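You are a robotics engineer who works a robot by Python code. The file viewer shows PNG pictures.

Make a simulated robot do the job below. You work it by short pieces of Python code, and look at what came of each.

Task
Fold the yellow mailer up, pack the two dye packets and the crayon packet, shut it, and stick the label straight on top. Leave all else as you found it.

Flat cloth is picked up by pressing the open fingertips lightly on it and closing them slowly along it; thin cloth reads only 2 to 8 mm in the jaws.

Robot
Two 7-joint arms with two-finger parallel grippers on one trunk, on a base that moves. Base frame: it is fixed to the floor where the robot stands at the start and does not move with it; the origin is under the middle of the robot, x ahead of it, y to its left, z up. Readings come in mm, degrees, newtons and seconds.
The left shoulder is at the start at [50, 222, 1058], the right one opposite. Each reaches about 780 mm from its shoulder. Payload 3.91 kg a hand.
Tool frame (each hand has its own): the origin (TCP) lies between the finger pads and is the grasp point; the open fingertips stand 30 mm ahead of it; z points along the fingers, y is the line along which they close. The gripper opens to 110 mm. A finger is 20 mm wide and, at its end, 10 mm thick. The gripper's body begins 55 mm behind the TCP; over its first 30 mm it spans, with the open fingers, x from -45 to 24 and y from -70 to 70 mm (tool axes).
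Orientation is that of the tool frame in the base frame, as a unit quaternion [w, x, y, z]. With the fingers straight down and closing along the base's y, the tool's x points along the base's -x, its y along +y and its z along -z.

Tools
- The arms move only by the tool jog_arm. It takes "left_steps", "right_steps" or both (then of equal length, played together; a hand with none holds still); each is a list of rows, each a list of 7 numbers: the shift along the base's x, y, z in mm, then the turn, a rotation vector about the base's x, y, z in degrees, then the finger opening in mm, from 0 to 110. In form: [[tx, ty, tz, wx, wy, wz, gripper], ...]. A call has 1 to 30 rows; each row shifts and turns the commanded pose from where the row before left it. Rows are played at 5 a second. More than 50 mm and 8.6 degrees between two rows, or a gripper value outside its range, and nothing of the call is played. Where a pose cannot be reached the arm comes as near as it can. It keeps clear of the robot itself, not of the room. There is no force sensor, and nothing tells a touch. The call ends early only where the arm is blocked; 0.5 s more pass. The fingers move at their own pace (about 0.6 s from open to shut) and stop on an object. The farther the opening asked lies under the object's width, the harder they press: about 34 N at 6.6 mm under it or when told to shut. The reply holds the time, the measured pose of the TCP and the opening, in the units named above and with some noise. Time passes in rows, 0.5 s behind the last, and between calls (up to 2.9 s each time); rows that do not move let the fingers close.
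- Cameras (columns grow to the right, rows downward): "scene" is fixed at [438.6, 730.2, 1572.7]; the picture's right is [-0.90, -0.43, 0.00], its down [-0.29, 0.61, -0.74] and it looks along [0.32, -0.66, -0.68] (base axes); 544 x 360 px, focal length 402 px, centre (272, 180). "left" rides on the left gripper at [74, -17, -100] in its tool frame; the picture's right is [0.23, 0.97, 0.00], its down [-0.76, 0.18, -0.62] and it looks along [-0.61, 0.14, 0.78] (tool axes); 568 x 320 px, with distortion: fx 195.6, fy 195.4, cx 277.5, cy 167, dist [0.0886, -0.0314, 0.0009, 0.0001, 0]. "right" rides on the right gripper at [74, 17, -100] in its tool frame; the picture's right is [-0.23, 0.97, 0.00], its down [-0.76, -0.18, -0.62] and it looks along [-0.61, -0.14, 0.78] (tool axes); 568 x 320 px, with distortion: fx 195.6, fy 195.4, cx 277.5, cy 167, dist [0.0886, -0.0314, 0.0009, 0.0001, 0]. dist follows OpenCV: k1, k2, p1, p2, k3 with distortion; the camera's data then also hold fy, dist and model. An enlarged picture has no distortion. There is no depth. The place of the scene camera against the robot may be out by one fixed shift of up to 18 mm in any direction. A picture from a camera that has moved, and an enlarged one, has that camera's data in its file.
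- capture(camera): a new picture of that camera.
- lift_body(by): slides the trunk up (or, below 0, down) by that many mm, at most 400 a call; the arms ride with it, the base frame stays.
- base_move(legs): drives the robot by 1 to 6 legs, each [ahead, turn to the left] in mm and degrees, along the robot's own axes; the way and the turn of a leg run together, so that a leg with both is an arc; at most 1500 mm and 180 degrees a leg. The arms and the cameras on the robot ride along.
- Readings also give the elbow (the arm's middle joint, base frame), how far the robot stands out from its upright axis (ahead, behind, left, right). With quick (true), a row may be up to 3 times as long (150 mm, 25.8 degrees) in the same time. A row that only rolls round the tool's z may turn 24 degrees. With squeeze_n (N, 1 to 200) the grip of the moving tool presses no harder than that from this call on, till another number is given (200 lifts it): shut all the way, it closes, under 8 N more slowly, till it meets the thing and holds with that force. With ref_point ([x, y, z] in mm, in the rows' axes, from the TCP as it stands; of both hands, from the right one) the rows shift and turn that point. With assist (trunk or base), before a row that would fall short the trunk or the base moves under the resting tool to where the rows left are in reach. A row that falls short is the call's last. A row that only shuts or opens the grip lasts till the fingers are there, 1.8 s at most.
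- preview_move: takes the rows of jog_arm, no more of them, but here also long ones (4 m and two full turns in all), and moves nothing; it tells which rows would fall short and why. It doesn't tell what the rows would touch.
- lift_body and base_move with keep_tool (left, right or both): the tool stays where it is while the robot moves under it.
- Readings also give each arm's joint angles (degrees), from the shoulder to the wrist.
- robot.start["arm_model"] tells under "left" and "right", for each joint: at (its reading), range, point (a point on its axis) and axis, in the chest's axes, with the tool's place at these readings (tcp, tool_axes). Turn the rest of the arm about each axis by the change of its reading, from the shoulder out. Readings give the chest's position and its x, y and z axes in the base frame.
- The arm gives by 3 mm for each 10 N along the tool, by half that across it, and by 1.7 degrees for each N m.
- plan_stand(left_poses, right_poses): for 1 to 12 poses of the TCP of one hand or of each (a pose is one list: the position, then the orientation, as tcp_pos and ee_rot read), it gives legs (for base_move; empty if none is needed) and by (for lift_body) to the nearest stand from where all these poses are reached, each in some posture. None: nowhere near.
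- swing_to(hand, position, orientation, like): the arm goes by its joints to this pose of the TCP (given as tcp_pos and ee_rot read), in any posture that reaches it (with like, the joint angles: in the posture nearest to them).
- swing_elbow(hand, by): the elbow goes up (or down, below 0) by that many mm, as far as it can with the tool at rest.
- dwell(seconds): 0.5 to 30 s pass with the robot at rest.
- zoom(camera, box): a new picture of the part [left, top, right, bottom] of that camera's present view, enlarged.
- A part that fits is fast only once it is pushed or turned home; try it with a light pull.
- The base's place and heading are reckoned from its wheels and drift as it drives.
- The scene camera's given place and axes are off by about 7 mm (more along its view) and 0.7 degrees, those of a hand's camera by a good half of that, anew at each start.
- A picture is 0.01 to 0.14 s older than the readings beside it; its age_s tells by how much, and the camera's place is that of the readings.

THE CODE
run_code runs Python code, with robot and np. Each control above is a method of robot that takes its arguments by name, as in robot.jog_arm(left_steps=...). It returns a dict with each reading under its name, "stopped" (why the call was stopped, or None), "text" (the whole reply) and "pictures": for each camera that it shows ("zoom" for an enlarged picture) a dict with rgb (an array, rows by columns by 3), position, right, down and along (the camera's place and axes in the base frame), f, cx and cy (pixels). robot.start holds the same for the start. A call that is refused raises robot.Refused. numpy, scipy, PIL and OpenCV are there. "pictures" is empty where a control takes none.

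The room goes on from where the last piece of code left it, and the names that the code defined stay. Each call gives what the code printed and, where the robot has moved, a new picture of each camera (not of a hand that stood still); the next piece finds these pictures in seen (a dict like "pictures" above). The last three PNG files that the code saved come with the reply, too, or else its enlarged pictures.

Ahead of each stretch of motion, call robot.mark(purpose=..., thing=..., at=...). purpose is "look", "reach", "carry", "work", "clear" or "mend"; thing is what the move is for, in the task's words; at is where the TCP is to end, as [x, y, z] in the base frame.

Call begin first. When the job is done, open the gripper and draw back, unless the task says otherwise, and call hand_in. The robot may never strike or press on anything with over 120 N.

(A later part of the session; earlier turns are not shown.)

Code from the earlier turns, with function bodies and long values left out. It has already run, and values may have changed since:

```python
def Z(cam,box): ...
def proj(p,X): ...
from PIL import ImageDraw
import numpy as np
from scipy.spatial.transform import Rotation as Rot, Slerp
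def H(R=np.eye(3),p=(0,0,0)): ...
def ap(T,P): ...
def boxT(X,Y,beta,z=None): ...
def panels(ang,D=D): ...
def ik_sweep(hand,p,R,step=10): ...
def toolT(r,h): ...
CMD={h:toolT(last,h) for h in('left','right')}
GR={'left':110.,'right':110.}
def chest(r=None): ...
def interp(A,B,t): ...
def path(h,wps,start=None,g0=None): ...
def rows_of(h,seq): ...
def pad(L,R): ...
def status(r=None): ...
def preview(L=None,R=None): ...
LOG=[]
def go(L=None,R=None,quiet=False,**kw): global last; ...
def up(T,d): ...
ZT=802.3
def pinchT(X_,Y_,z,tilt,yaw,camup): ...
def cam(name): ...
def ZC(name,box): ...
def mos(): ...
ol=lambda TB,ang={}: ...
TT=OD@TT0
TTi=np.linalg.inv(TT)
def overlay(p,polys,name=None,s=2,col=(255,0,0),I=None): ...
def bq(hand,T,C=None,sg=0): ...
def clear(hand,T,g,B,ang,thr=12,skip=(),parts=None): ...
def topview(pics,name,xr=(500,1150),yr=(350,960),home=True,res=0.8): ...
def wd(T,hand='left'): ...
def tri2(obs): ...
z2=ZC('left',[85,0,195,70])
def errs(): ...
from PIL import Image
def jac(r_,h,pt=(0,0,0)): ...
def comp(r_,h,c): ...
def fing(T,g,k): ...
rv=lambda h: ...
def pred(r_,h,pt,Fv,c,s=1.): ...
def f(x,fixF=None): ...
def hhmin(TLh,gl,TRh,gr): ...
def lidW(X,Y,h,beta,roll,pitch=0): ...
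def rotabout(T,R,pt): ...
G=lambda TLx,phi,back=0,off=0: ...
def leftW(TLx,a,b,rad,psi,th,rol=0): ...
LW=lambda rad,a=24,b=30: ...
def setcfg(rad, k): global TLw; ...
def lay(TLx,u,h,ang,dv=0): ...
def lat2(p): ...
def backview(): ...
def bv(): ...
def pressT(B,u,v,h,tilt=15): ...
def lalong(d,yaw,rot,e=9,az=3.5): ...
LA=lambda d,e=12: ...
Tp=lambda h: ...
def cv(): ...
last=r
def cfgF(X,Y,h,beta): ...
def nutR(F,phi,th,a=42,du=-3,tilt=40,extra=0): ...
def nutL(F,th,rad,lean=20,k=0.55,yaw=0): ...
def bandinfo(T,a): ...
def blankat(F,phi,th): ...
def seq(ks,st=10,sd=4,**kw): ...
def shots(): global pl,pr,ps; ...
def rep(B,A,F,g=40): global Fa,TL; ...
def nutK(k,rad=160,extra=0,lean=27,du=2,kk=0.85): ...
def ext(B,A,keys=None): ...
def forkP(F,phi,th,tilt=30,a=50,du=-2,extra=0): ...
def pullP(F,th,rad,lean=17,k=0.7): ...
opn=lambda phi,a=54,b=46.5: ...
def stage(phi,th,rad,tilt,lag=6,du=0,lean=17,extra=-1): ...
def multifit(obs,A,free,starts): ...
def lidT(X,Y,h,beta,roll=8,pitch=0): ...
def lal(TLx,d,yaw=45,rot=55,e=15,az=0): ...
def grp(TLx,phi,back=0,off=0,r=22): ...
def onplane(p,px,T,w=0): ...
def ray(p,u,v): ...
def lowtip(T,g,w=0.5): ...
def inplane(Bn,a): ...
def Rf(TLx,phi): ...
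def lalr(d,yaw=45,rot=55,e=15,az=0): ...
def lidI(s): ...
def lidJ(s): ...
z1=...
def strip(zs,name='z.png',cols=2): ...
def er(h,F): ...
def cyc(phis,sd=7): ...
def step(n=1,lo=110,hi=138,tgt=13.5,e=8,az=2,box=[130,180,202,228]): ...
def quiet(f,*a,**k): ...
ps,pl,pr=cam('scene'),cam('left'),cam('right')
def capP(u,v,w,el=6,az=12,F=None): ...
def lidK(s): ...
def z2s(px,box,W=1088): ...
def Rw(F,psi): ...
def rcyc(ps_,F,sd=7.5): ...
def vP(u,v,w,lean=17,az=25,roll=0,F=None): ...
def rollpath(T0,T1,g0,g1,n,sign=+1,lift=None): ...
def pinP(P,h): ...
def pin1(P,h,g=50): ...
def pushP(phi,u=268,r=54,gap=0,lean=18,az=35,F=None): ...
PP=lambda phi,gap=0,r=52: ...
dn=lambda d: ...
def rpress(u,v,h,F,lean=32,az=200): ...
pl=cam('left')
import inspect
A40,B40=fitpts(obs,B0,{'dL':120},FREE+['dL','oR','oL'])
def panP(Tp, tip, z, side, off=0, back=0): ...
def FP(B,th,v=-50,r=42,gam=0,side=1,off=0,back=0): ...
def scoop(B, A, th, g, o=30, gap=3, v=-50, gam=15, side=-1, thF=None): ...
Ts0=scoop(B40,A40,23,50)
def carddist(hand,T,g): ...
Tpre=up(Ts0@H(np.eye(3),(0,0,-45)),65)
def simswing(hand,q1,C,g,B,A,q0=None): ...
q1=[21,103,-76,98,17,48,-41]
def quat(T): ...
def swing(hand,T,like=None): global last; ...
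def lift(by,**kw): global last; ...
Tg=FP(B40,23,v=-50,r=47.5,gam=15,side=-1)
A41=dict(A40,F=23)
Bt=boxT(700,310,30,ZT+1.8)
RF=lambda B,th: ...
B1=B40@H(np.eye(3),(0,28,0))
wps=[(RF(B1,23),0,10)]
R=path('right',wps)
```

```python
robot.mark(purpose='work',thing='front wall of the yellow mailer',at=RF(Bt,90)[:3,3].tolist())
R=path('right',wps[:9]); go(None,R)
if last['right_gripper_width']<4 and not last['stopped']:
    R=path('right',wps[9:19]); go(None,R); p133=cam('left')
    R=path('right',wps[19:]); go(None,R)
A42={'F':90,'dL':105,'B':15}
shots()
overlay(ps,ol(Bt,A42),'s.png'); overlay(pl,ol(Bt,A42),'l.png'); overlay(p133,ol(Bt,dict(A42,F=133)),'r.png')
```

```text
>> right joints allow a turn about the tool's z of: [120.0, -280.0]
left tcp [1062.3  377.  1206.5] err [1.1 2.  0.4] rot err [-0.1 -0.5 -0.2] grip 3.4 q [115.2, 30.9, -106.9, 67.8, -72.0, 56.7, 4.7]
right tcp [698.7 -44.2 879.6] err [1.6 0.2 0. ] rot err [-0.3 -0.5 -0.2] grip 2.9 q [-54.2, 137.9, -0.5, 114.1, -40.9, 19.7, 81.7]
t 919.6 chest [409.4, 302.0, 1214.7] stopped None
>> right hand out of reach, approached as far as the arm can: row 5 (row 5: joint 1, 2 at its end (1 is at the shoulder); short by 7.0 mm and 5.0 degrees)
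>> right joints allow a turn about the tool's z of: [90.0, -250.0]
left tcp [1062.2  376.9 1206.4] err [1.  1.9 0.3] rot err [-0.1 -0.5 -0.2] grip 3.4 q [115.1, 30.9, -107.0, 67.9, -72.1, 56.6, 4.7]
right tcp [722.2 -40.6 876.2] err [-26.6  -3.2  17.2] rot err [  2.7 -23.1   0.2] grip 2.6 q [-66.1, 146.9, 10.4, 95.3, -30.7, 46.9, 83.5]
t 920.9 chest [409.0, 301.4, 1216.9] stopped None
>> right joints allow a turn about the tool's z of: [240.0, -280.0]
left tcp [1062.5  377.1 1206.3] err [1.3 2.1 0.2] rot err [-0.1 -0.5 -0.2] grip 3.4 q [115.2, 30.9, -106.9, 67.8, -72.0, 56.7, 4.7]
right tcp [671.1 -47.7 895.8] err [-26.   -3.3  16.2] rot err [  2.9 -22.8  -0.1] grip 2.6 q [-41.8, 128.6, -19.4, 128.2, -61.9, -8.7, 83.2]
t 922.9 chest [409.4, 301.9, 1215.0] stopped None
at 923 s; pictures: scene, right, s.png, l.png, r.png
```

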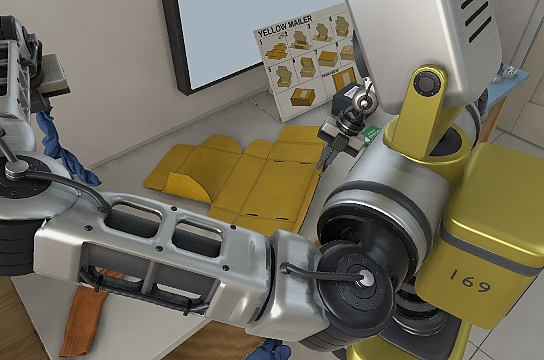

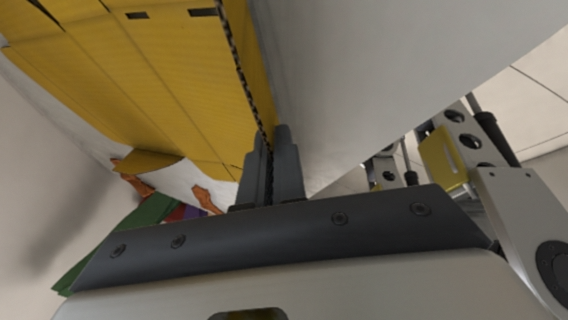

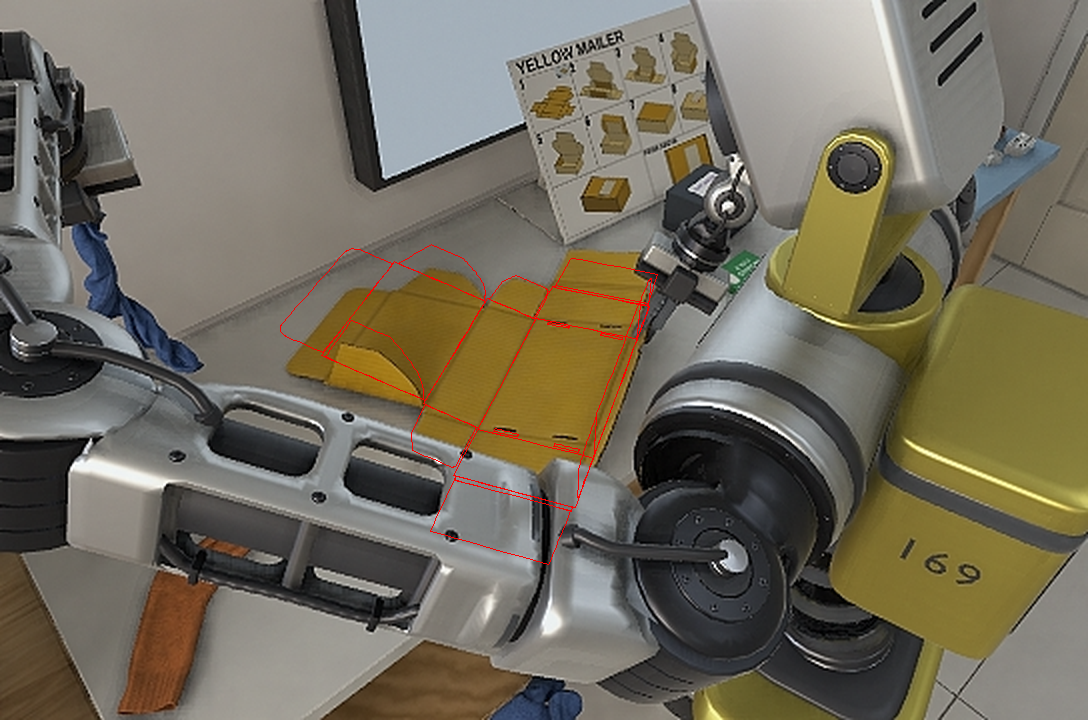

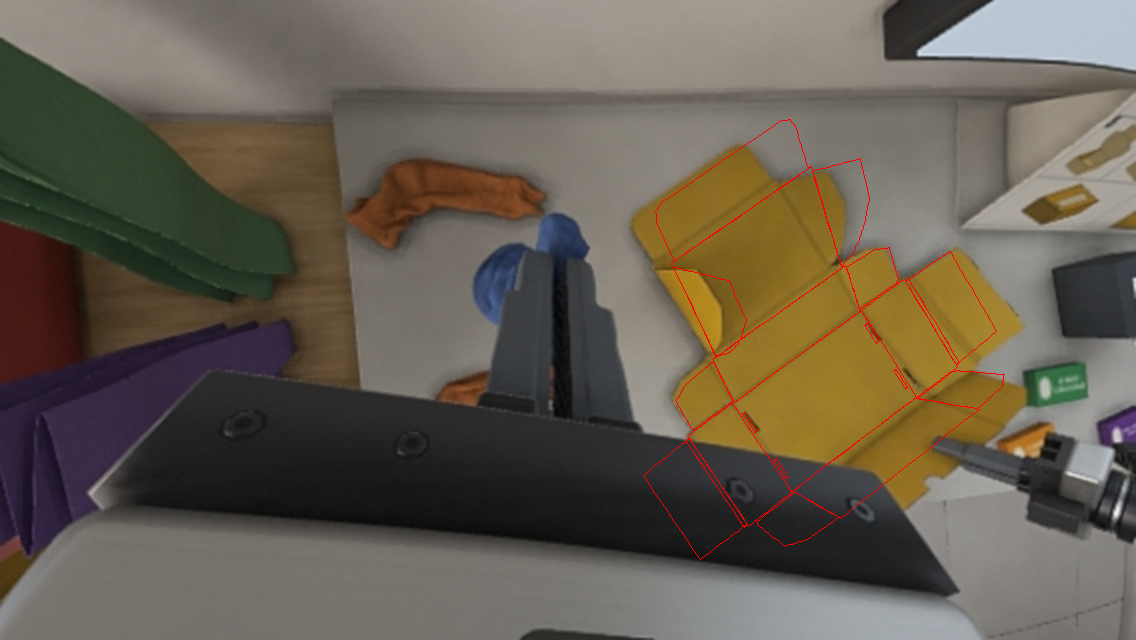

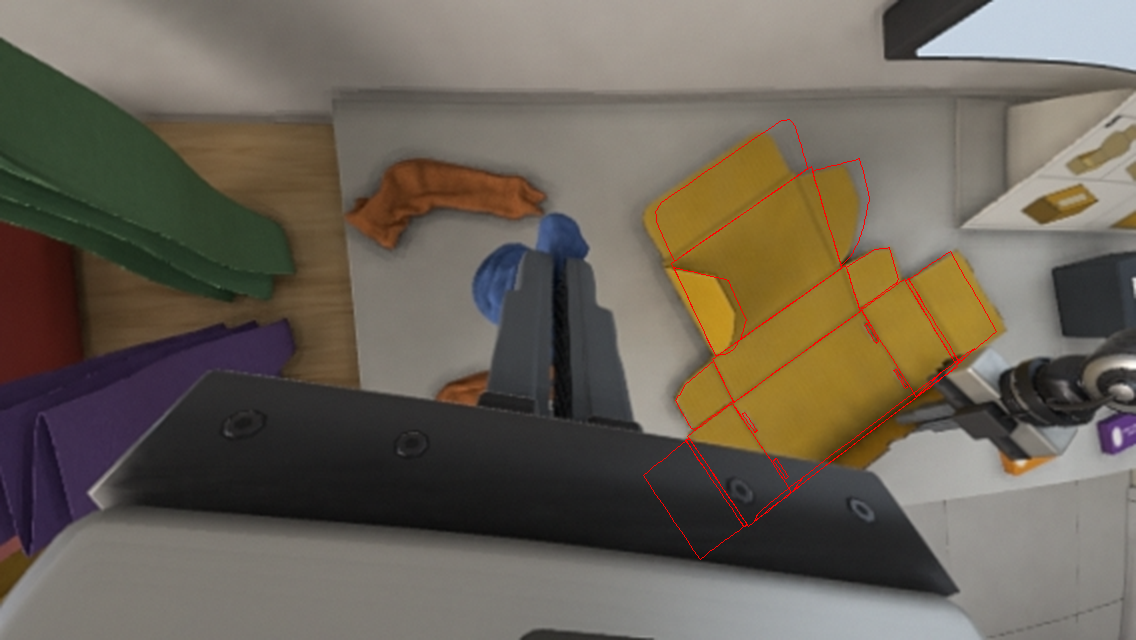

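```python
def go(L=None,R=None,quiet=False,**kw):
    global last,OK
    L,R,n=pad(L,R); OK=True
    for i in range(0,n,30):
        a={}
        if L: a['left_steps']=rows_of('left',L[i:i+30])
        if R: a['right_steps']=rows_of('right',R[i:i+30])
        r=robot.jog_arm(**a,**kw); last=r; LOG.append(r)
        for h,s_ in(('left',L),('right',R)):
            if s_: CMD[h],GR[h]=s_[i:i+30][-1]
        short='out of reach' in r['text'] or 'short by' in r['text']
        if r['stopped'] or short:
            OK=False; print('STOPPED',r['stopped'],[l for l in r['text'].split('\n') if 'reach' in l or 'short' in l or 'block' in l])
            for h,s_ in(('left',L),('right',R)):
                if s_: CMD[h]=toolT(r,h)
            break
    if not quiet: status()
    return r
CMD['right']=toolT(last,'right')
def fam(hand,T,C=None,step=10,mg=0):
    C=chest() if C is None else C; Tl=np.linalg.inv(C)@T
    for k in ik_sweep(hand,Tl[:3,3],Tl[:3,:3],step):
        if k[0]>mg: print(int(k[0]),k[1].round().astype(int).tolist(),k[2].round().astype(int).tolist())
print(ap(np.linalg.inv(chest()),np.array(last['right_elbow'])))
fam('right',CMD['right'],step=15); print(); fam('right',RF(Bt,90),step=15); print(); fam('right',RF(Bt,133),step=15)
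```

```text
[ 184.6 -461.8  122. ]
6 [-13, 12, 31, 128, 46, -108, -114] [3, -296, -285]
6 [-13, 12, 31, 128, -134, 108, 66] [3, -296, -285]
1 [84, -22, 119, 128, -56, -95, 139] [330, -128, -42]
1 [84, -22, 119, 128, 124, 95, -41] [330, -128, -42]
8 [95, -14, 130, 128, -62, -84, 132] [342, -164, 13]
8 [95, -14, 130, 128, 118, 84, -48] [342, -164, 13]
8 [105, -5, 139, 128, -67, -71, 126] [342, -210, 61]
8 [105, -5, 139, 128, 113, 71, -54] [342, -210, 61]
1 [113, 6, 146, 128, -71, -59, 120] [328, -263, 99]
1 [113, 6, 146, 128, 109, 59, -60] [328, -263, 99]
8 [-47, 139, -21, 128, -74, -19, 101] [224, -423, 135]
8 [-47, 139, -21, 128, 106, 19, -79] [224, -423, 135]
15 [-41, 126, -19, 128, -53, -7, 73] [176, -466, 118]
15 [-41, 126, -19, 128, 127, 7, -107] [176, -466, 118]
15 [-32, 114, -20, 128, 62, -9, -49] [126, -497, 87]
15 [-32, 114, -20, 128, -118, 9, 131] [126, -497, 87]
15 [-13, 102, -31, 128, 75, -22, -68] [78, -516, 45]
15 [-13, 102, -31, 128, -105, 22, 112] [78, -516, 45]
15 [79, 96, -115, 128, 75, -35, -75] [35, -520, -6]
15 [79, 96, -115, 128, -105, 35, 105] [35, -520, -6]
13 [-52, 74, 24, 128, 73, -48, -81] [1, -510, -61]
13 [-52, 74, 24, 128, -107, 48, 99] [1, -510, -61]
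15 [-40, 61, 19, 128, 70, -61, -86] [-24, -486, -118]
15 [-40, 61, 19, 128, -110, 61, 94] [-24, -486, -118]
15 [-32, 49, 20, 128, 66, -74, -92] [-36, -450, -173]
15 [-32, 49, 20, 128, -114, 74, 88] [-36, -450, -173]
15 [-26, 36, 22, 128, 61, -86, -98] [-36, -404, -221]
15 [-26, 36, 22, 128, -119, 86, 82] [-36, -404, -221]
15 [-19, 24, 26, 128, 54, -98, -105] [-22, -351, -259]
15 [-19, 24, 26, 128, -126, 98, 75] [-22, -351, -259]

3 [99, -20, 133, 114, -87, -65, 165] [334, -136, 34]
3 [99, -20, 133, 114, 93, 65, -15] [334, -136, 34]
3 [108, -10, 143, 114, -95, -52, 165] [335, -180, 76]
3 [108, -10, 143, 114, 85, 52, -15] [335, -180, 76]
1 [-55, 144, -5, 114, 162, -17, -118] [258, -397, 123]
2 [-55, 144, -5, 114, -18, 17, 62] [258, -397, 123]
11 [-55, 132, 4, 114, 127, -25, -89] [225, -442, 100]
11 [-55, 132, 4, 114, -53, 25, 91] [225, -442, 100]
7 [-58, 120, 15, 114, 109, -36, -77] [190, -478, 64]
7 [-58, 120, 15, 114, -71, 36, 103] [190, -478, 64]
2 [109, 71, -145, 114, 97, -48, -73] [155, -501, 19]
2 [109, 71, -145, 114, -83, 48, 107] [155, -501, 19]
30 [68, 78, -96, 114, 89, -61, -72] [124, -509, -33]
30 [68, 78, -96, 114, -91, 61, 108] [124, -509, -33]
30 [20, 73, -41, 114, 82, -74, -73] [98, -503, -88]
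30 [20, 73, -41, 114, -98, 74, 107] [98, -503, -88]
28 [4, 62, -18, 114, 74, -86, -76] [79, -483, -142]
28 [4, 62, -18, 114, -106, 86, 104] [79, -483, -142]
16 [-1, 50, -5, 114, 66, -98, -80] [68, -449, -192]
16 [-1, 50, -5, 114, -114, 98, 100] [68, -449, -192]
5 [-1, 38, 3, 114, 57, -109, -86] [66, -405, -235]
5 [-1, 38, 3, 114, -123, 109, 94] [66, -405, -235]

1 [63, -21, 87, 63, -97, -109, -144] [304, -134, -130]
1 [63, -21, 87, 63, 83, 109, 36] [304, -134, -130]
2 [71, -20, 103, 63, -109, -101, -142] [319, -137, -98]
2 [71, -20, 103, 63, 71, 101, 38] [319, -137, -98]
5 [79, -18, 118, 63, -121, -94, -139] [331, -149, -66]
5 [79, -18, 118, 63, 59, 94, 41] [331, -149, -66]
9 [85, -13, 133, 63, -134, -88, -134] [341, -168, -38]
9 [85, -13, 133, 63, 46, 88, 46] [341, -168, -38]
0 [90, -7, 146, 63, -147, -83, -127] [347, -195, -15]
0 [90, -7, 146, 63, 33, 83, 53] [347, -195, -15]
15 [85, 35, -131, 63, 129, -90, -83] [299, -382, -37]
15 [85, 35, -131, 63, -51, 90, 97] [299, -382, -37]
18 [76, 39, -113, 63, 117, -97, -79] [283, -397, -65]
18 [76, 39, -113, 63, -63, 97, 101] [283, -397, -65]
10 [66, 41, -94, 63, 105, -104, -76] [266, -403, -96]
10 [66, 41, -94, 63, -75, 104, 104] [266, -403, -96]
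3 [56, 40, -74, 63, 92, -112, -75] [251, -401, -129]
3 [56, 40, -74, 63, -88, 112, 105] [251, -401, -129]
at 923 s; pictures: none, as the robot has not moved
```

```python
robot.mark(purpose='work',thing='front wall of the yellow mailer',at=RF(Bt,133)[:3,3].tolist())
r=robot.swing_elbow(hand='right',by=-122); last=r; LOG.append(r); print(r['text'][:300]); status()
print(ap(np.linalg.inv(chest()),np.array(last['right_elbow'])))
```

```text
t: 925.5
left_tcp_pos: [1062.3, 376.9, 1206.6]
left_ee_rot: [0.104, 0.894, -0.304, 0.312]
left_gripper_width: 3.4
left_joint angles: [115.0, 30.9, -107.0, 68.0, -72.2, 56.4, 4.8]
left_elbow: [741.2, 625.6, 1325.8]
right_tcp_pos: [671.4, -47.6, 896.1]
right_ee_rot: [-0.231, 0.748, -0.621, 0.034]
righ
left tcp [1062.3  376.9 1206.6] err [1.1 1.9 0.5] rot err [-0.1 -0.5 -0.2] grip 3.4 q [115.0, 30.9, -107.0, 68.0, -72.2, 56.4, 4.8]
right tcp [671.4 -47.6 896.1] err [0.3 0.1 0.3] rot err [-0.   0.2 -0.1] grip 2.6 q [-34.2, 115.6, -18.6, 127.9, 56.3, -7.3, -41.7]
t 925.5 chest [408.7, 301.8, 1216.9] stopped None
[ 134.9 -494.4   91.8]
at 926 s; pictures: scene
```

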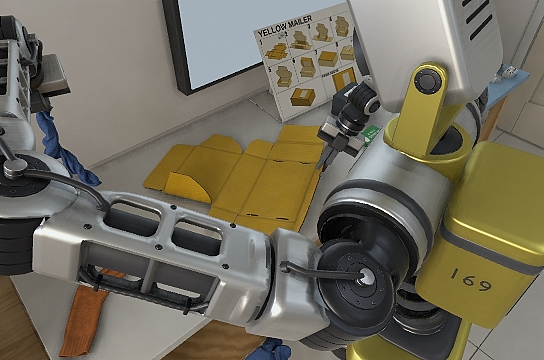

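```python
print(r['text'][-500:])
r=robot.swing_elbow(hand='right',by=-95); last=r; LOG.append(r); status()
print(ap(np.linalg.inv(chest()),np.array(last['right_elbow'])))
```

```text
6.1]
right_ee_rot: [-0.231, 0.748, -0.621, 0.034]
right_gripper_width: 2.6
right_joint angles: [-34.2, 115.6, -18.6, 127.9, 56.3, -7.3, -41.7]
right_elbow: [484.4, -205.0, 1308.7]
right hand out of reach, approached as far as the arm can: row 1
trunk travel left (down, up): [-457.0, 25.0]
robot x, y, heading: [404.3, 305.1, -6.8]
stands out: [669.0, 293.0, 429.0, 565.0]
chest position: [408.7, 301.8, 1216.9]
chest axes: [[0.993, -0.1178, 0.0002], [0.1178, 0.993, 0.0001], [-0.0002, -0.0001, 1.0]]
left tcp [1062.5  377.2 1206.2] err [1.3 2.2 0.1] rot err [-0.1 -0.5 -0.2] grip 3.4 q [115.1, 30.9, -107.0, 67.9, -72.1, 56.6, 4.8]
right tcp [671.1 -46.9 897.1] err [0.  0.8 1.3] rot err [-0.  -0.2  0. ] grip 2.6 q [59.4, 95.2, -96.9, 128.1, 74.9, -32.9, -74.2]
t 928.6 chest [409.0, 300.9, 1215.7] stopped None
[  42.9 -519.5    0.5]
at 929 s; pictures: scene
```

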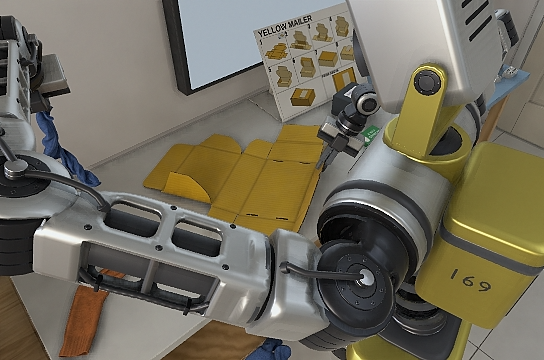

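```python
CMD['right']=toolT(last,'right')
R=path('right',[(RF(Bt,th),0,14,6.5) for th in list(range(90,133,6))+[133,133]])
preview(None,R)
go(None,R)
if OK:
    p133=cam('left')
    R=path('right',[(RF(Bt,th),0,14,7.5) for th in range(125,89,-7)]); go(None,R)
A42={'F':90,'dL':105,'B':10}
shots()
overlay(ps,ol(Bt,A42),'s.png'); overlay(pl,ol(Bt,A42),'l.png'); overlay(p133,ol(Bt,dict(A42,F=133)),'r.png')
```

```text
preview 13 rows: every row is in reach
left tcp [1062.4  377.1 1206.5] err [1.2 2.1 0.4] rot err [-0.1 -0.5 -0.2] grip 3.4 q [115.1, 30.9, -107.0, 67.9, -72.1, 56.6, 4.8]
right tcp [748.6 -37.9 857.8] err [-0.2 -0.5 -1.2] rot err [-0.1 -0.1 -0.3] grip 2.6 q [66.0, 41.0, -93.7, 62.8, 104.4, -104.0, -76.5]
t 931.5 chest [409.0, 301.0, 1215.7] stopped None
left tcp [1063.7  375.6 1205.2] err [ 2.5  0.6 -0.9] rot err [-0.1 -0.5 -0.2] grip 3.4 q [115.1, 30.9, -107.0, 67.8, -72.0, 56.6, 4.7]
right tcp [697.1 -44.5 879.1] err [ 0.  -0.1 -0.5] rot err [-0.2 -0.2  0.1] grip 2.6 q [61.9, 78.1, -89.7, 113.7, 88.2, -62.2, -72.1]
t 933.3 chest [408.8, 301.5, 1215.6] stopped None
at 933 s; pictures: scene, right, s.png, l.png, r.png
```

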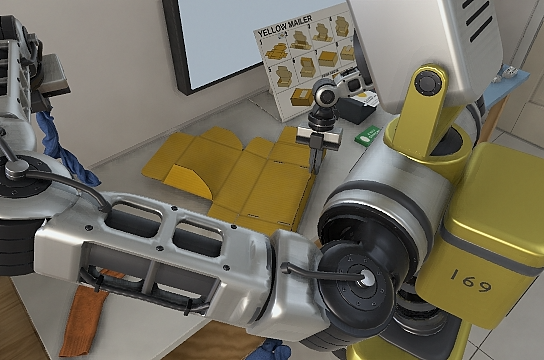

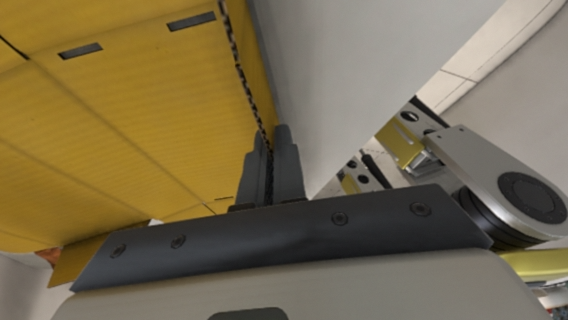

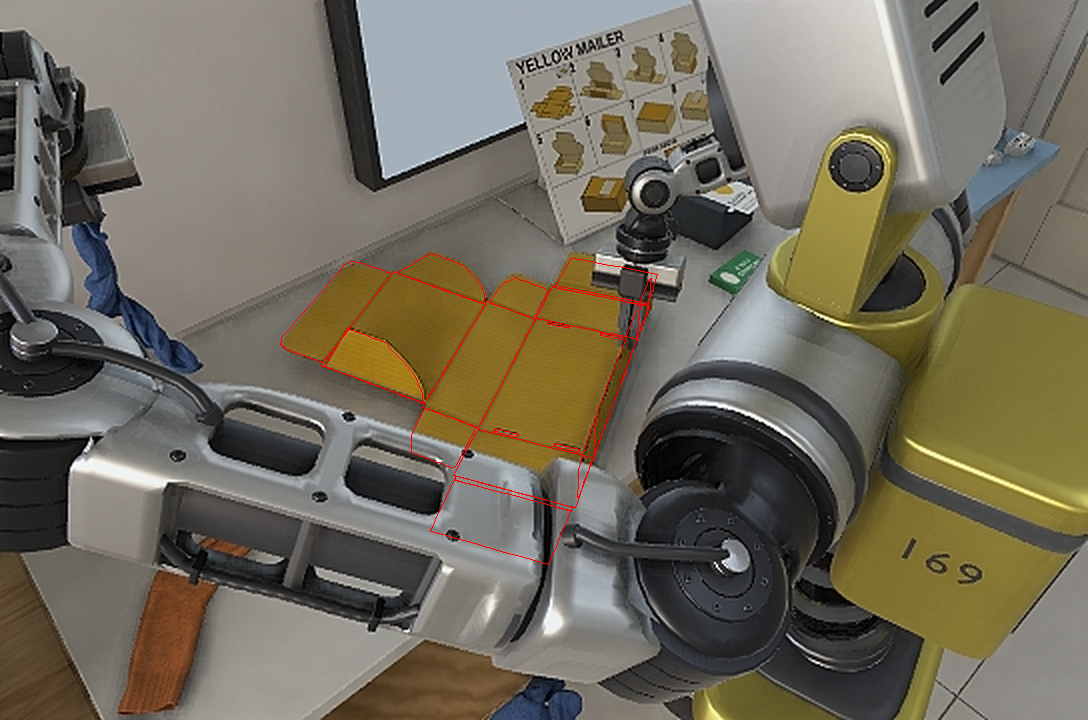

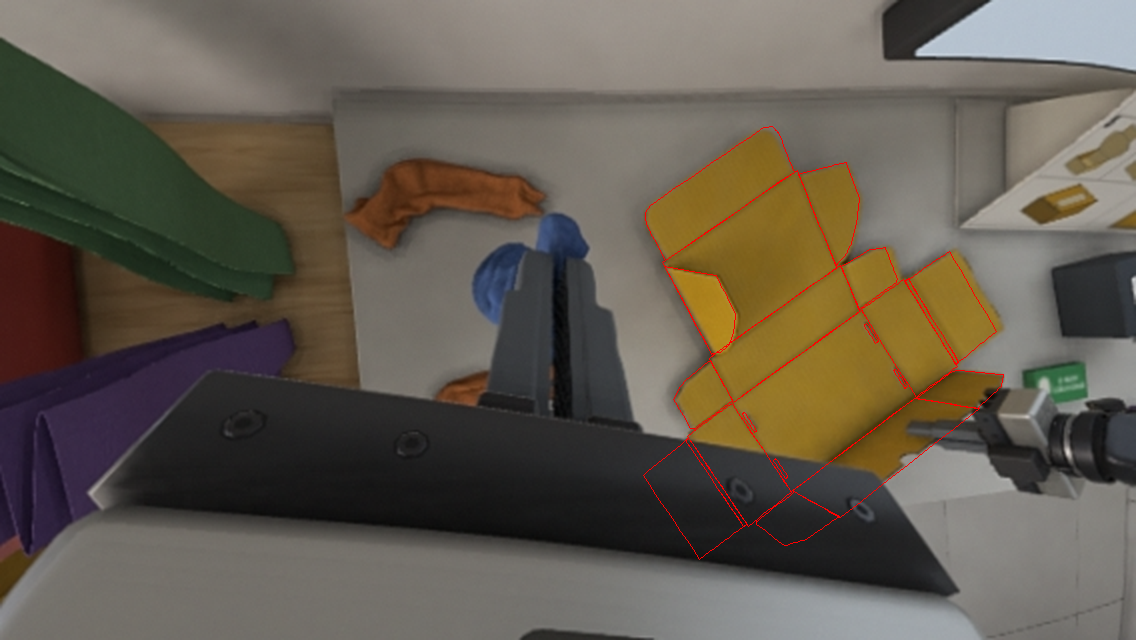

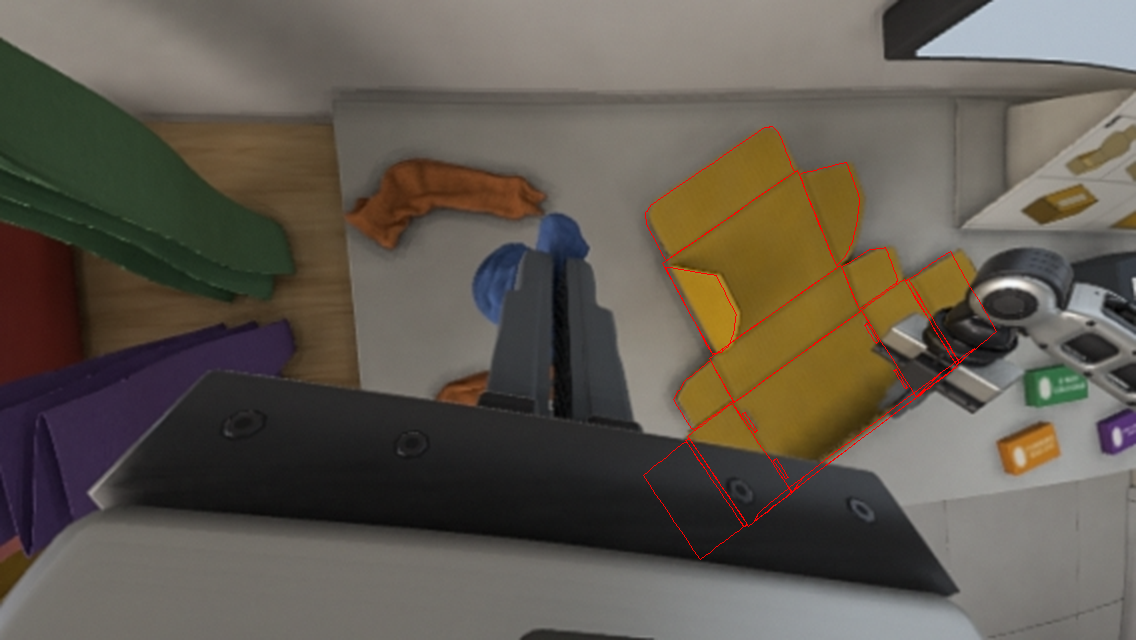

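```python
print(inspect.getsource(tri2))
print(ap(TTi,toolT(last,'left')[:3,3]), np.round((TTi@toolT(last,'left'))[:3,:3],2))
for a,b in(((196,370),(565,214)),((95,305),(478,285))):
    print(tri2(ps,a,pl,b))
z1=ZC('scene',[10,85,130,200]); z2=ZC('left',[215,85,325,175]); strip([z1,z2])
topview(mos(),'top.png')
```

```text
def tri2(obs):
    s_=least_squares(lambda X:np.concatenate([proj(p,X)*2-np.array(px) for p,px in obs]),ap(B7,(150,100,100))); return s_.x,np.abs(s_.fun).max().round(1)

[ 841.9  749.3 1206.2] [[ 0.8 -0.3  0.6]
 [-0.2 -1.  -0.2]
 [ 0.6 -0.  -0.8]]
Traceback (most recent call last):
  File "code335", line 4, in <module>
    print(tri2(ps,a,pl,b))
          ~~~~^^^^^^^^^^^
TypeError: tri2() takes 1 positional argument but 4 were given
at 933 s; pictures: none, as the robot has not moved
```

```python
for a,b in(((196,370),(565,214)),((95,305),(478,285))):
    X_,e_=tri2([(ps,a),(pl,b)]); print(ap(TTi,X_),e_)
z1=ZC('scene',[10,85,130,200]); z2=ZC('left',[215,85,325,175]); strip([z1,z2])
topview(mos(),'top.png')
```

```text
[963.6 687.3 882.8] 2.9
[ 865.7  776.1 1088.8] 4.5
Traceback (most recent call last):
  File "code336", line 3, in <module>
    z1=ZC('scene',[10,85,130,200]); z2=ZC('left',[215,85,325,175]); strip([z1,z2])
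                                                                    ~~~~~^^^^^^^^^
  File "code278", line 4, in strip
    Image.fromarray(np.concatenate([np.concatenate(ims[i:i+cols],1) for i in range(0,len(ims),cols)],0)).save(name)
                                    ~~~~~~~~~~~~~~^^^^^^^^^^^^^^^^^
ValueError: all the input array dimensions except for the concatenation axis must match exactly, but along dimension 0, the array at index 0 has size 360 and the array at index 1 has size 319
at 933 s; pictures: 1265_zoom.png, 1266_zoom.png
```

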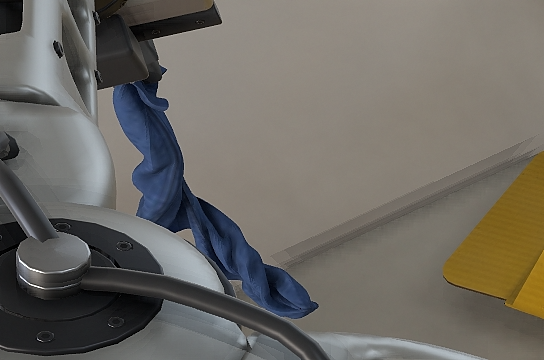

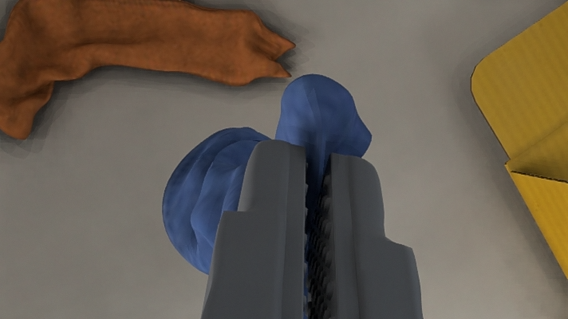

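```python
S_=[pinchT(845,735,ZT+345,38,-50,True),pinchT(850,735,ZT+295,38,-50,True),pinchT(890,775,ZT+240,42,-35,True),pinchT(935,805,ZT+160,46,-12,True),pinchT(920,860,ZT+80,48,5,True),pinchT(880,915,ZT+14,50,15,True)]
for T in S_: print(round(wd(T)),bq('left',T,None,1))
L=path('left',[(T,0,18,5) for T in S_]); preview(L,None)
robot.mark(purpose='mend',thing='blue sock, back to its place',at=S_[-1][:3,3].tolist())
L=path('left',[(T,0,18,5) for T in S_[:4]]); go(L,None)
shots(); topview(mos(),'r.png')
```

```text
550 (32, [111, 25, -115, 49, -37, 66, -52])
547 (32, [106, 26, -115, 50, -38, 61, -54])
558 (31, [99, 25, -116, 44, -38, 49, -49])
571 (32, [87, 19, -113, 35, -53, 30, -26])
573 (30, [78, 19, -114, 33, -77, 18, 5])
575 (29, [70, 22, -115, 31, -106, 10, 40])
preview 33 rows: every row is in reach
left tcp [1160.3  402.5  988.3] err [ 1.4  2.4 -1.1] rot err [ 0.  -0.3 -0.2] grip 3.4 q [83.1, 19.6, -99.8, 34.4, -66.6, 33.6, -23.5]
right tcp [697.4 -44.3 879. ] err [ 0.3  0.1 -0.6] rot err [-0.1  0.   0.1] grip 2.6 q [62.0, 77.9, -89.7, 113.5, 88.3, -62.5, -72.0]
t 937.8 chest [409.7, 302.0, 1215.0] stopped None
at 938 s; pictures: scene, left, s.png, l.png, r.png
```

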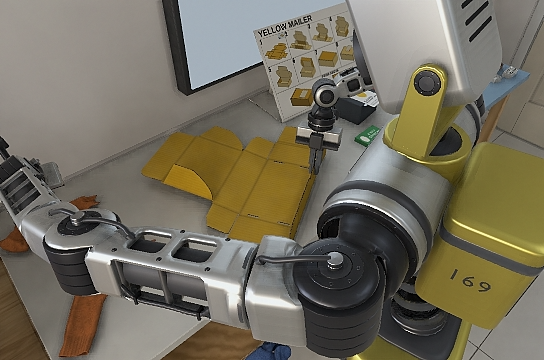

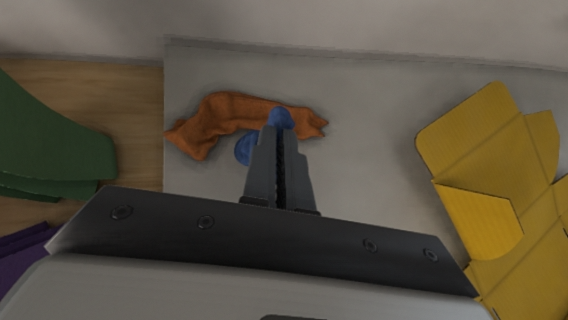

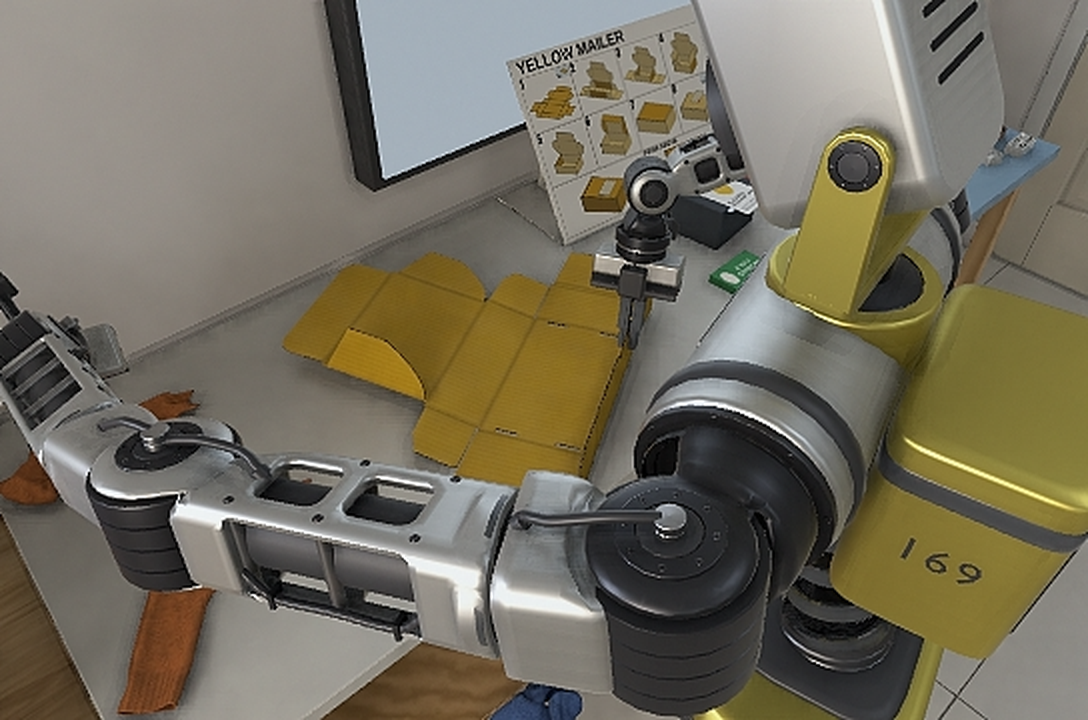

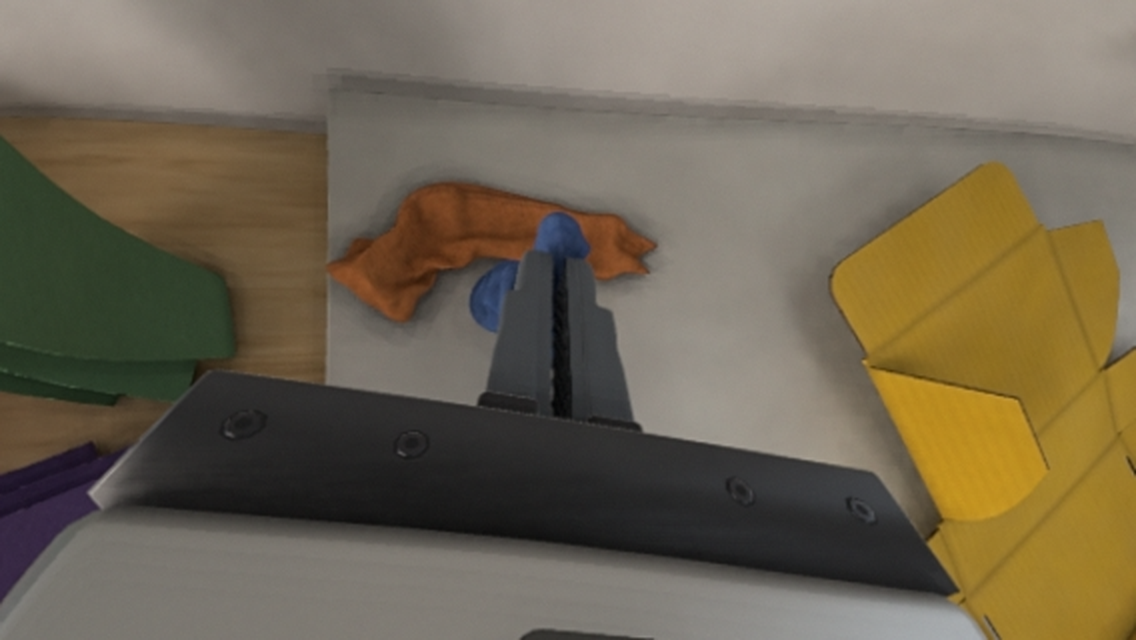

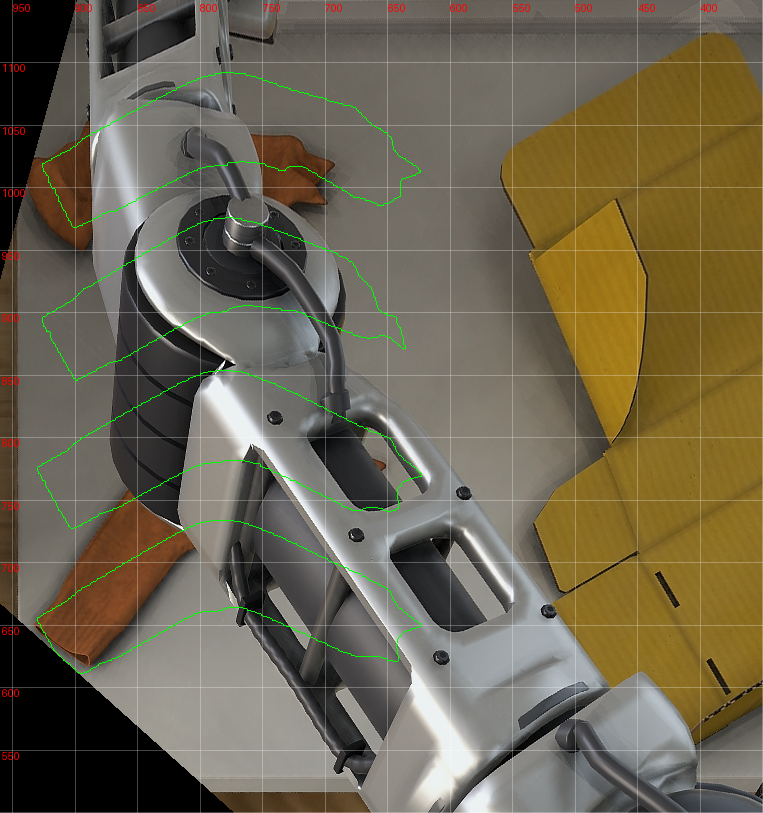

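```python
z1=Z('right',[0,200,160,320]); z2=Z('scene',[30,170,190,280]); z3=Z('left',[200,100,360,220])
```

```text
at 938 s; pictures: 1289_zoom.png, 1290_zoom.png, 1291_zoom.png
```

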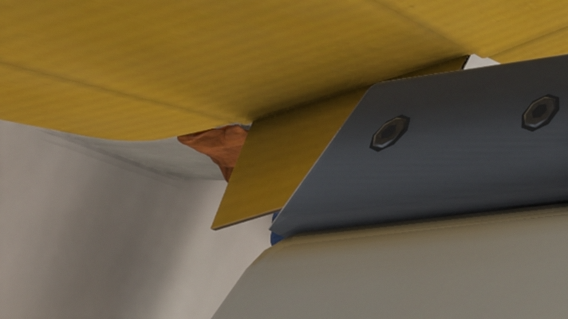

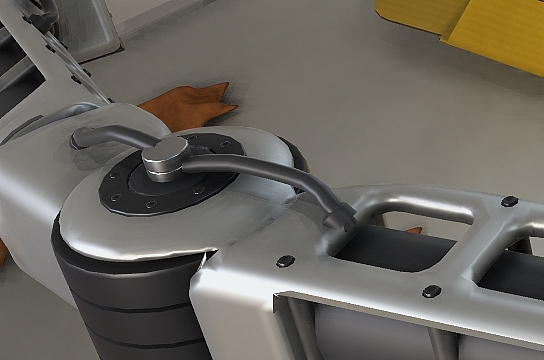

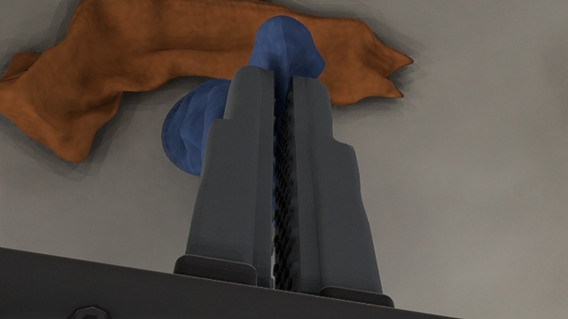

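```python
def grid(p,name,xs,ys,z=None):
    I=Image.fromarray(p['rgb'].astype(np.uint8)).resize((p['rgb'].shape[1]*2,p['rgb'].shape[0]*2),Image.LANCZOS); d=ImageDraw.Draw(I)
    for x in xs:
        for y in ys:
            P=ap(TT,np.array([x,y,ZT if z is None else z],float)); q=P-p['position']
            if q@p['along']<0.4*np.linalg.norm(q): continue
            u,v=proj(p,P)*2; d.ellipse([u-2,v-2,u+2,v+2],fill=(255,0,0)); d.text((u+3,v),f'{x},{y}',fill=(255,255,0))
    I.save(name)
grid(pl,'l.png',range(800,1101,50),range(600,951,50))
```

```text
at 938 s; pictures: l.png
```

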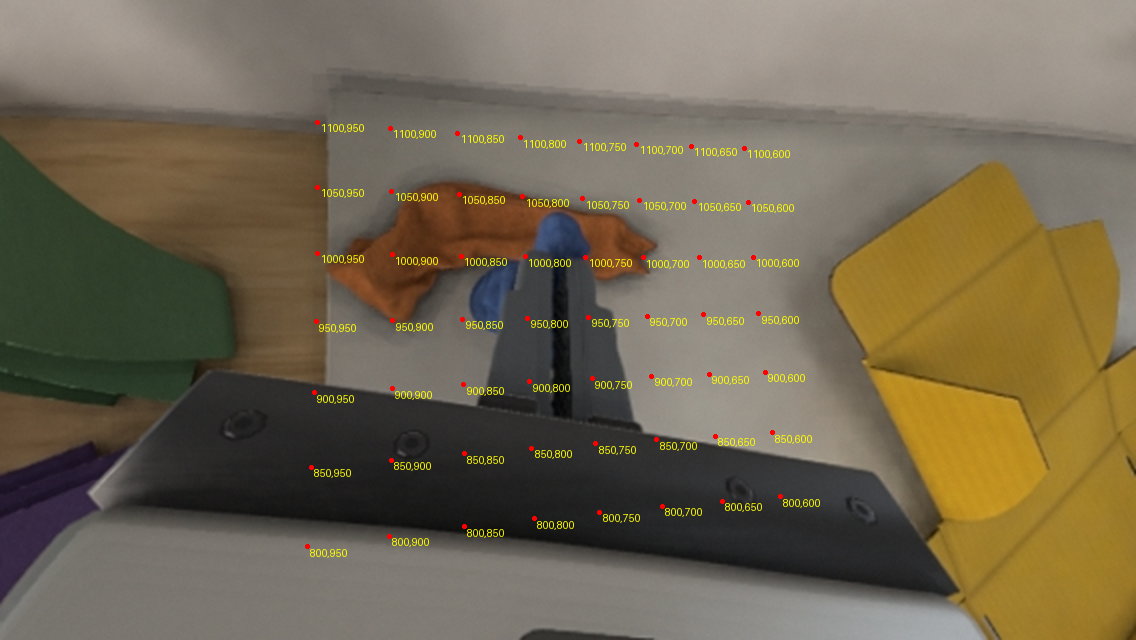

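```python
S_=[pinchT(915,770,ZT+290,42,-12,True),pinchT(885,660,ZT+300,40,-15,True)]
for T in S_: print(round(wd(T)),bq('left',T,None,1))
L=path('left',[(T,0,16,5) for T in S_]); go(L,None)
shots()
z1=ZC('scene',[40,80,200,230])
```

```text
545 (25, [108, 21, -122, 51, -57, 40, -6])
507 (33, [110, 19, -114, 68, -78, 44, 18])
left tcp [1062.1  287.4 1130.7] err [ 1.6  3.7 -0. ] rot err [-0.3 -0.3  0.3] grip 3.4 q [110.2, 19.5, -114.2, 68.0, -77.4, 42.9, 18.1]
right tcp [697.5 -44.5 878.6] err [ 0.4 -0.1 -1. ] rot err [0.1 0.  0.1] grip 2.6 q [61.9, 77.8, -89.8, 113.3, 88.3, -62.4, -72.2]
t 942.0 chest [408.5, 302.9, 1215.8] stopped None
at 944 s; pictures: scene, left, s.png, l.png, r.png
```

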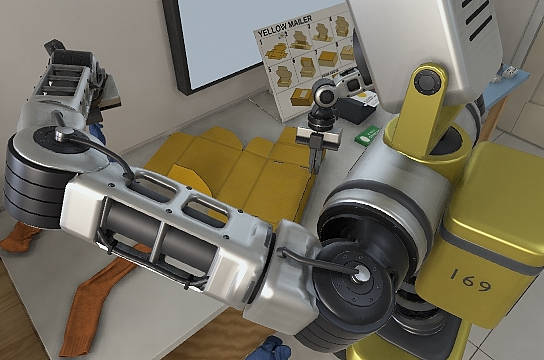

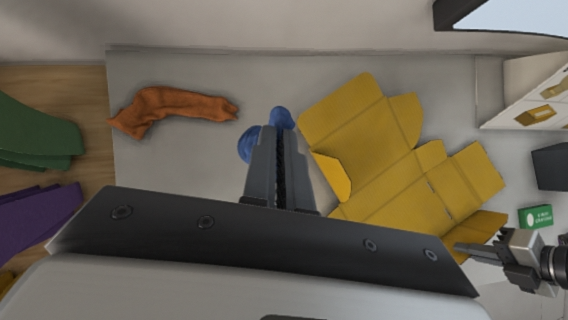

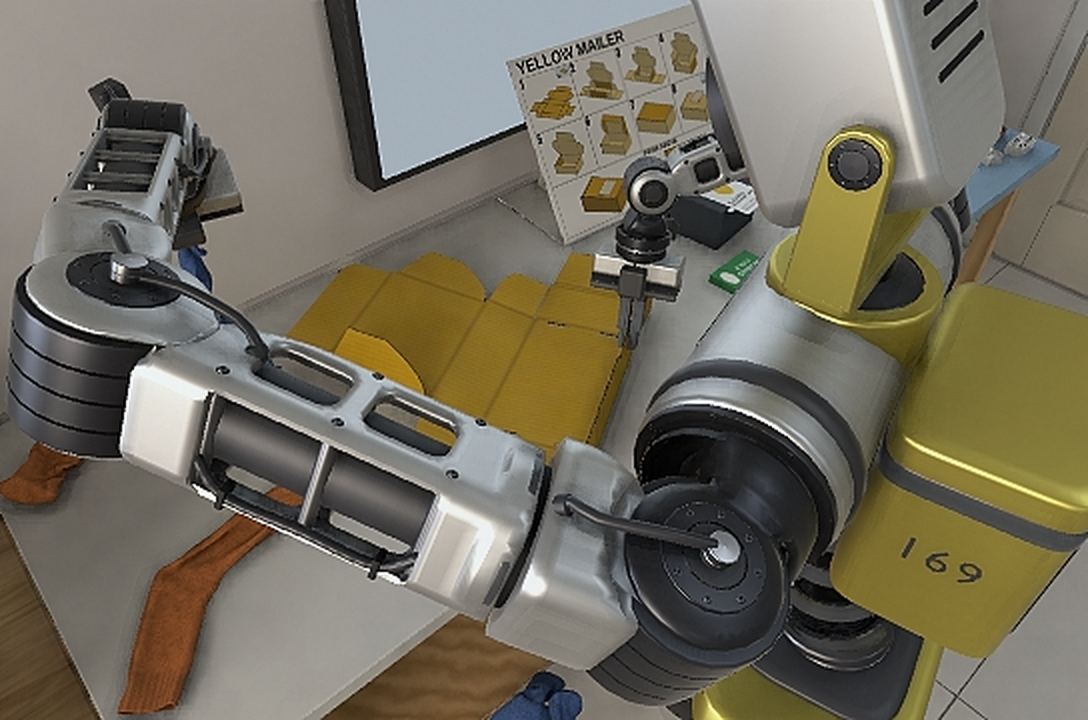

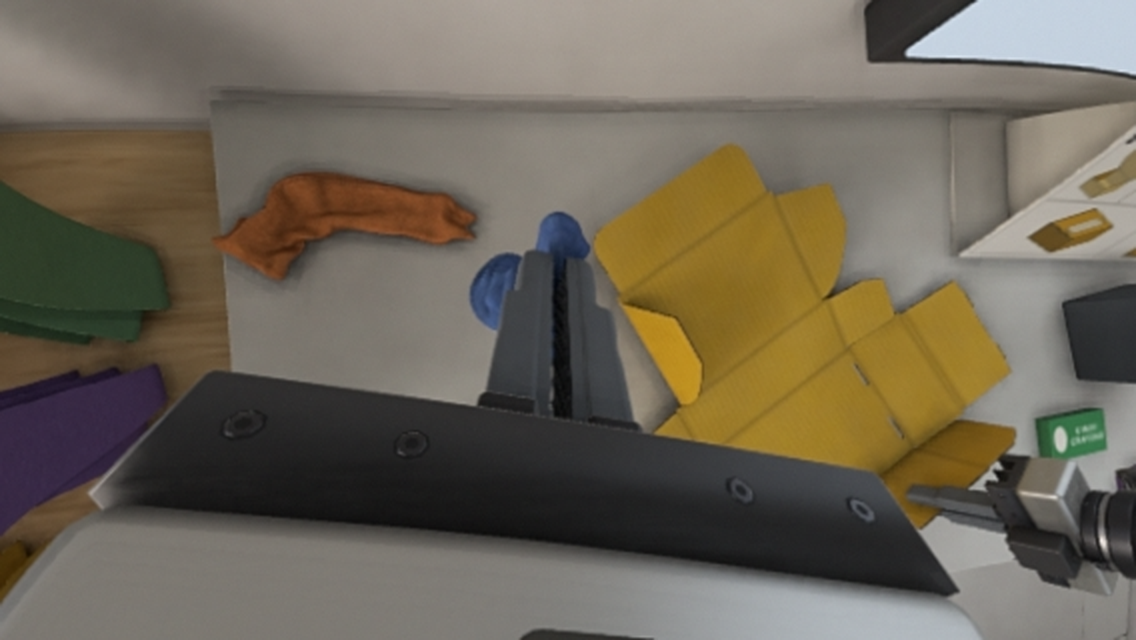

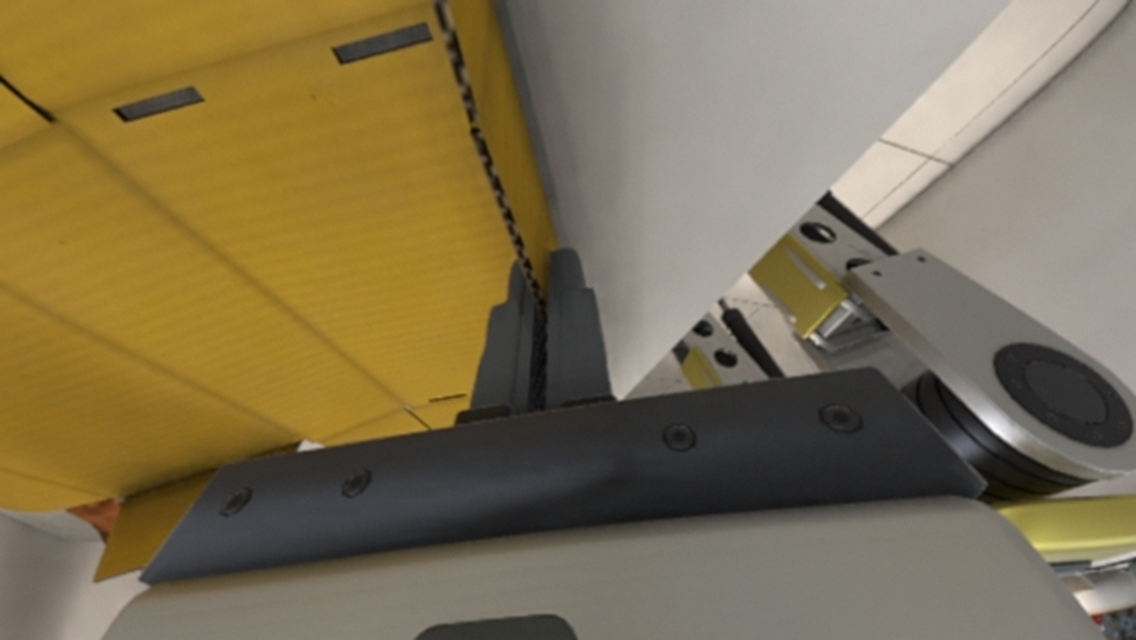

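```python
S_=[pinchT(885,652,ZT+245,40,-15,True),pinchT(905,708,ZT+192,42,-12,True),pinchT(935,782,ZT+125,46,-5,True),pinchT(915,850,ZT+62,48,5,True),pinchT(880,912,ZT+12,50,15,True)]
for T in S_: print(round(wd(T)),end=' ')
L=path('left',[(T,0,14,5) for T in S_]); go(L,None)
if OK:
    robot.mark(purpose='clear',thing='blue sock',at=ap(TT,np.array([800,800,ZT+150.])).tolist())
    L=path('left',[(S_[-1],26,10),(up(S_[-1],8),30,10),(pinchT(850,895,ZT+80,48,12,True),30,20),(pinchT(800,720,ZT+170,35,0,True),40,35)]); go(L,None)
shots(); topview(mos(),'r.png')
```

```text
505 525 564 572 575 left tcp [1146.4  516.1  839.6] err [ 2.   2.3 -0.7] rot err [ 0.2 -0.3 -0. ] grip 3.4 q [71.6, 20.3, -123.4, 30.2, -102.8, 7.1, 43.8]
right tcp [696.4 -44.5 878.7] err [-0.7 -0.1 -0.9] rot err [0.1 0.  0.1] grip 2.6 q [61.9, 77.8, -89.8, 113.4, 88.3, -62.4, -72.2]
t 953.8 chest [408.3, 302.3, 1216.0] stopped None
left tcp [1008.   372.8 1000.1] err [ 2.5  4.9 -1.5] rot err [ 0.2 -0.3  0.1] grip 39.4 q [101.6, 33.8, -117.5, 91.2, -110.6, 44.3, 55.0]
right tcp [696.2 -44.4 878.6] err [-0.9  0.  -1. ] rot err [-0.   0.1  0.1] grip 2.6 q [62.2, 78.0, -89.6, 113.6, 88.6, -62.8, -72.1]
t 957.2 chest [408.6, 302.0, 1213.1] stopped None
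at 957 s; pictures: scene, left, s.png, l.png, r.png
```

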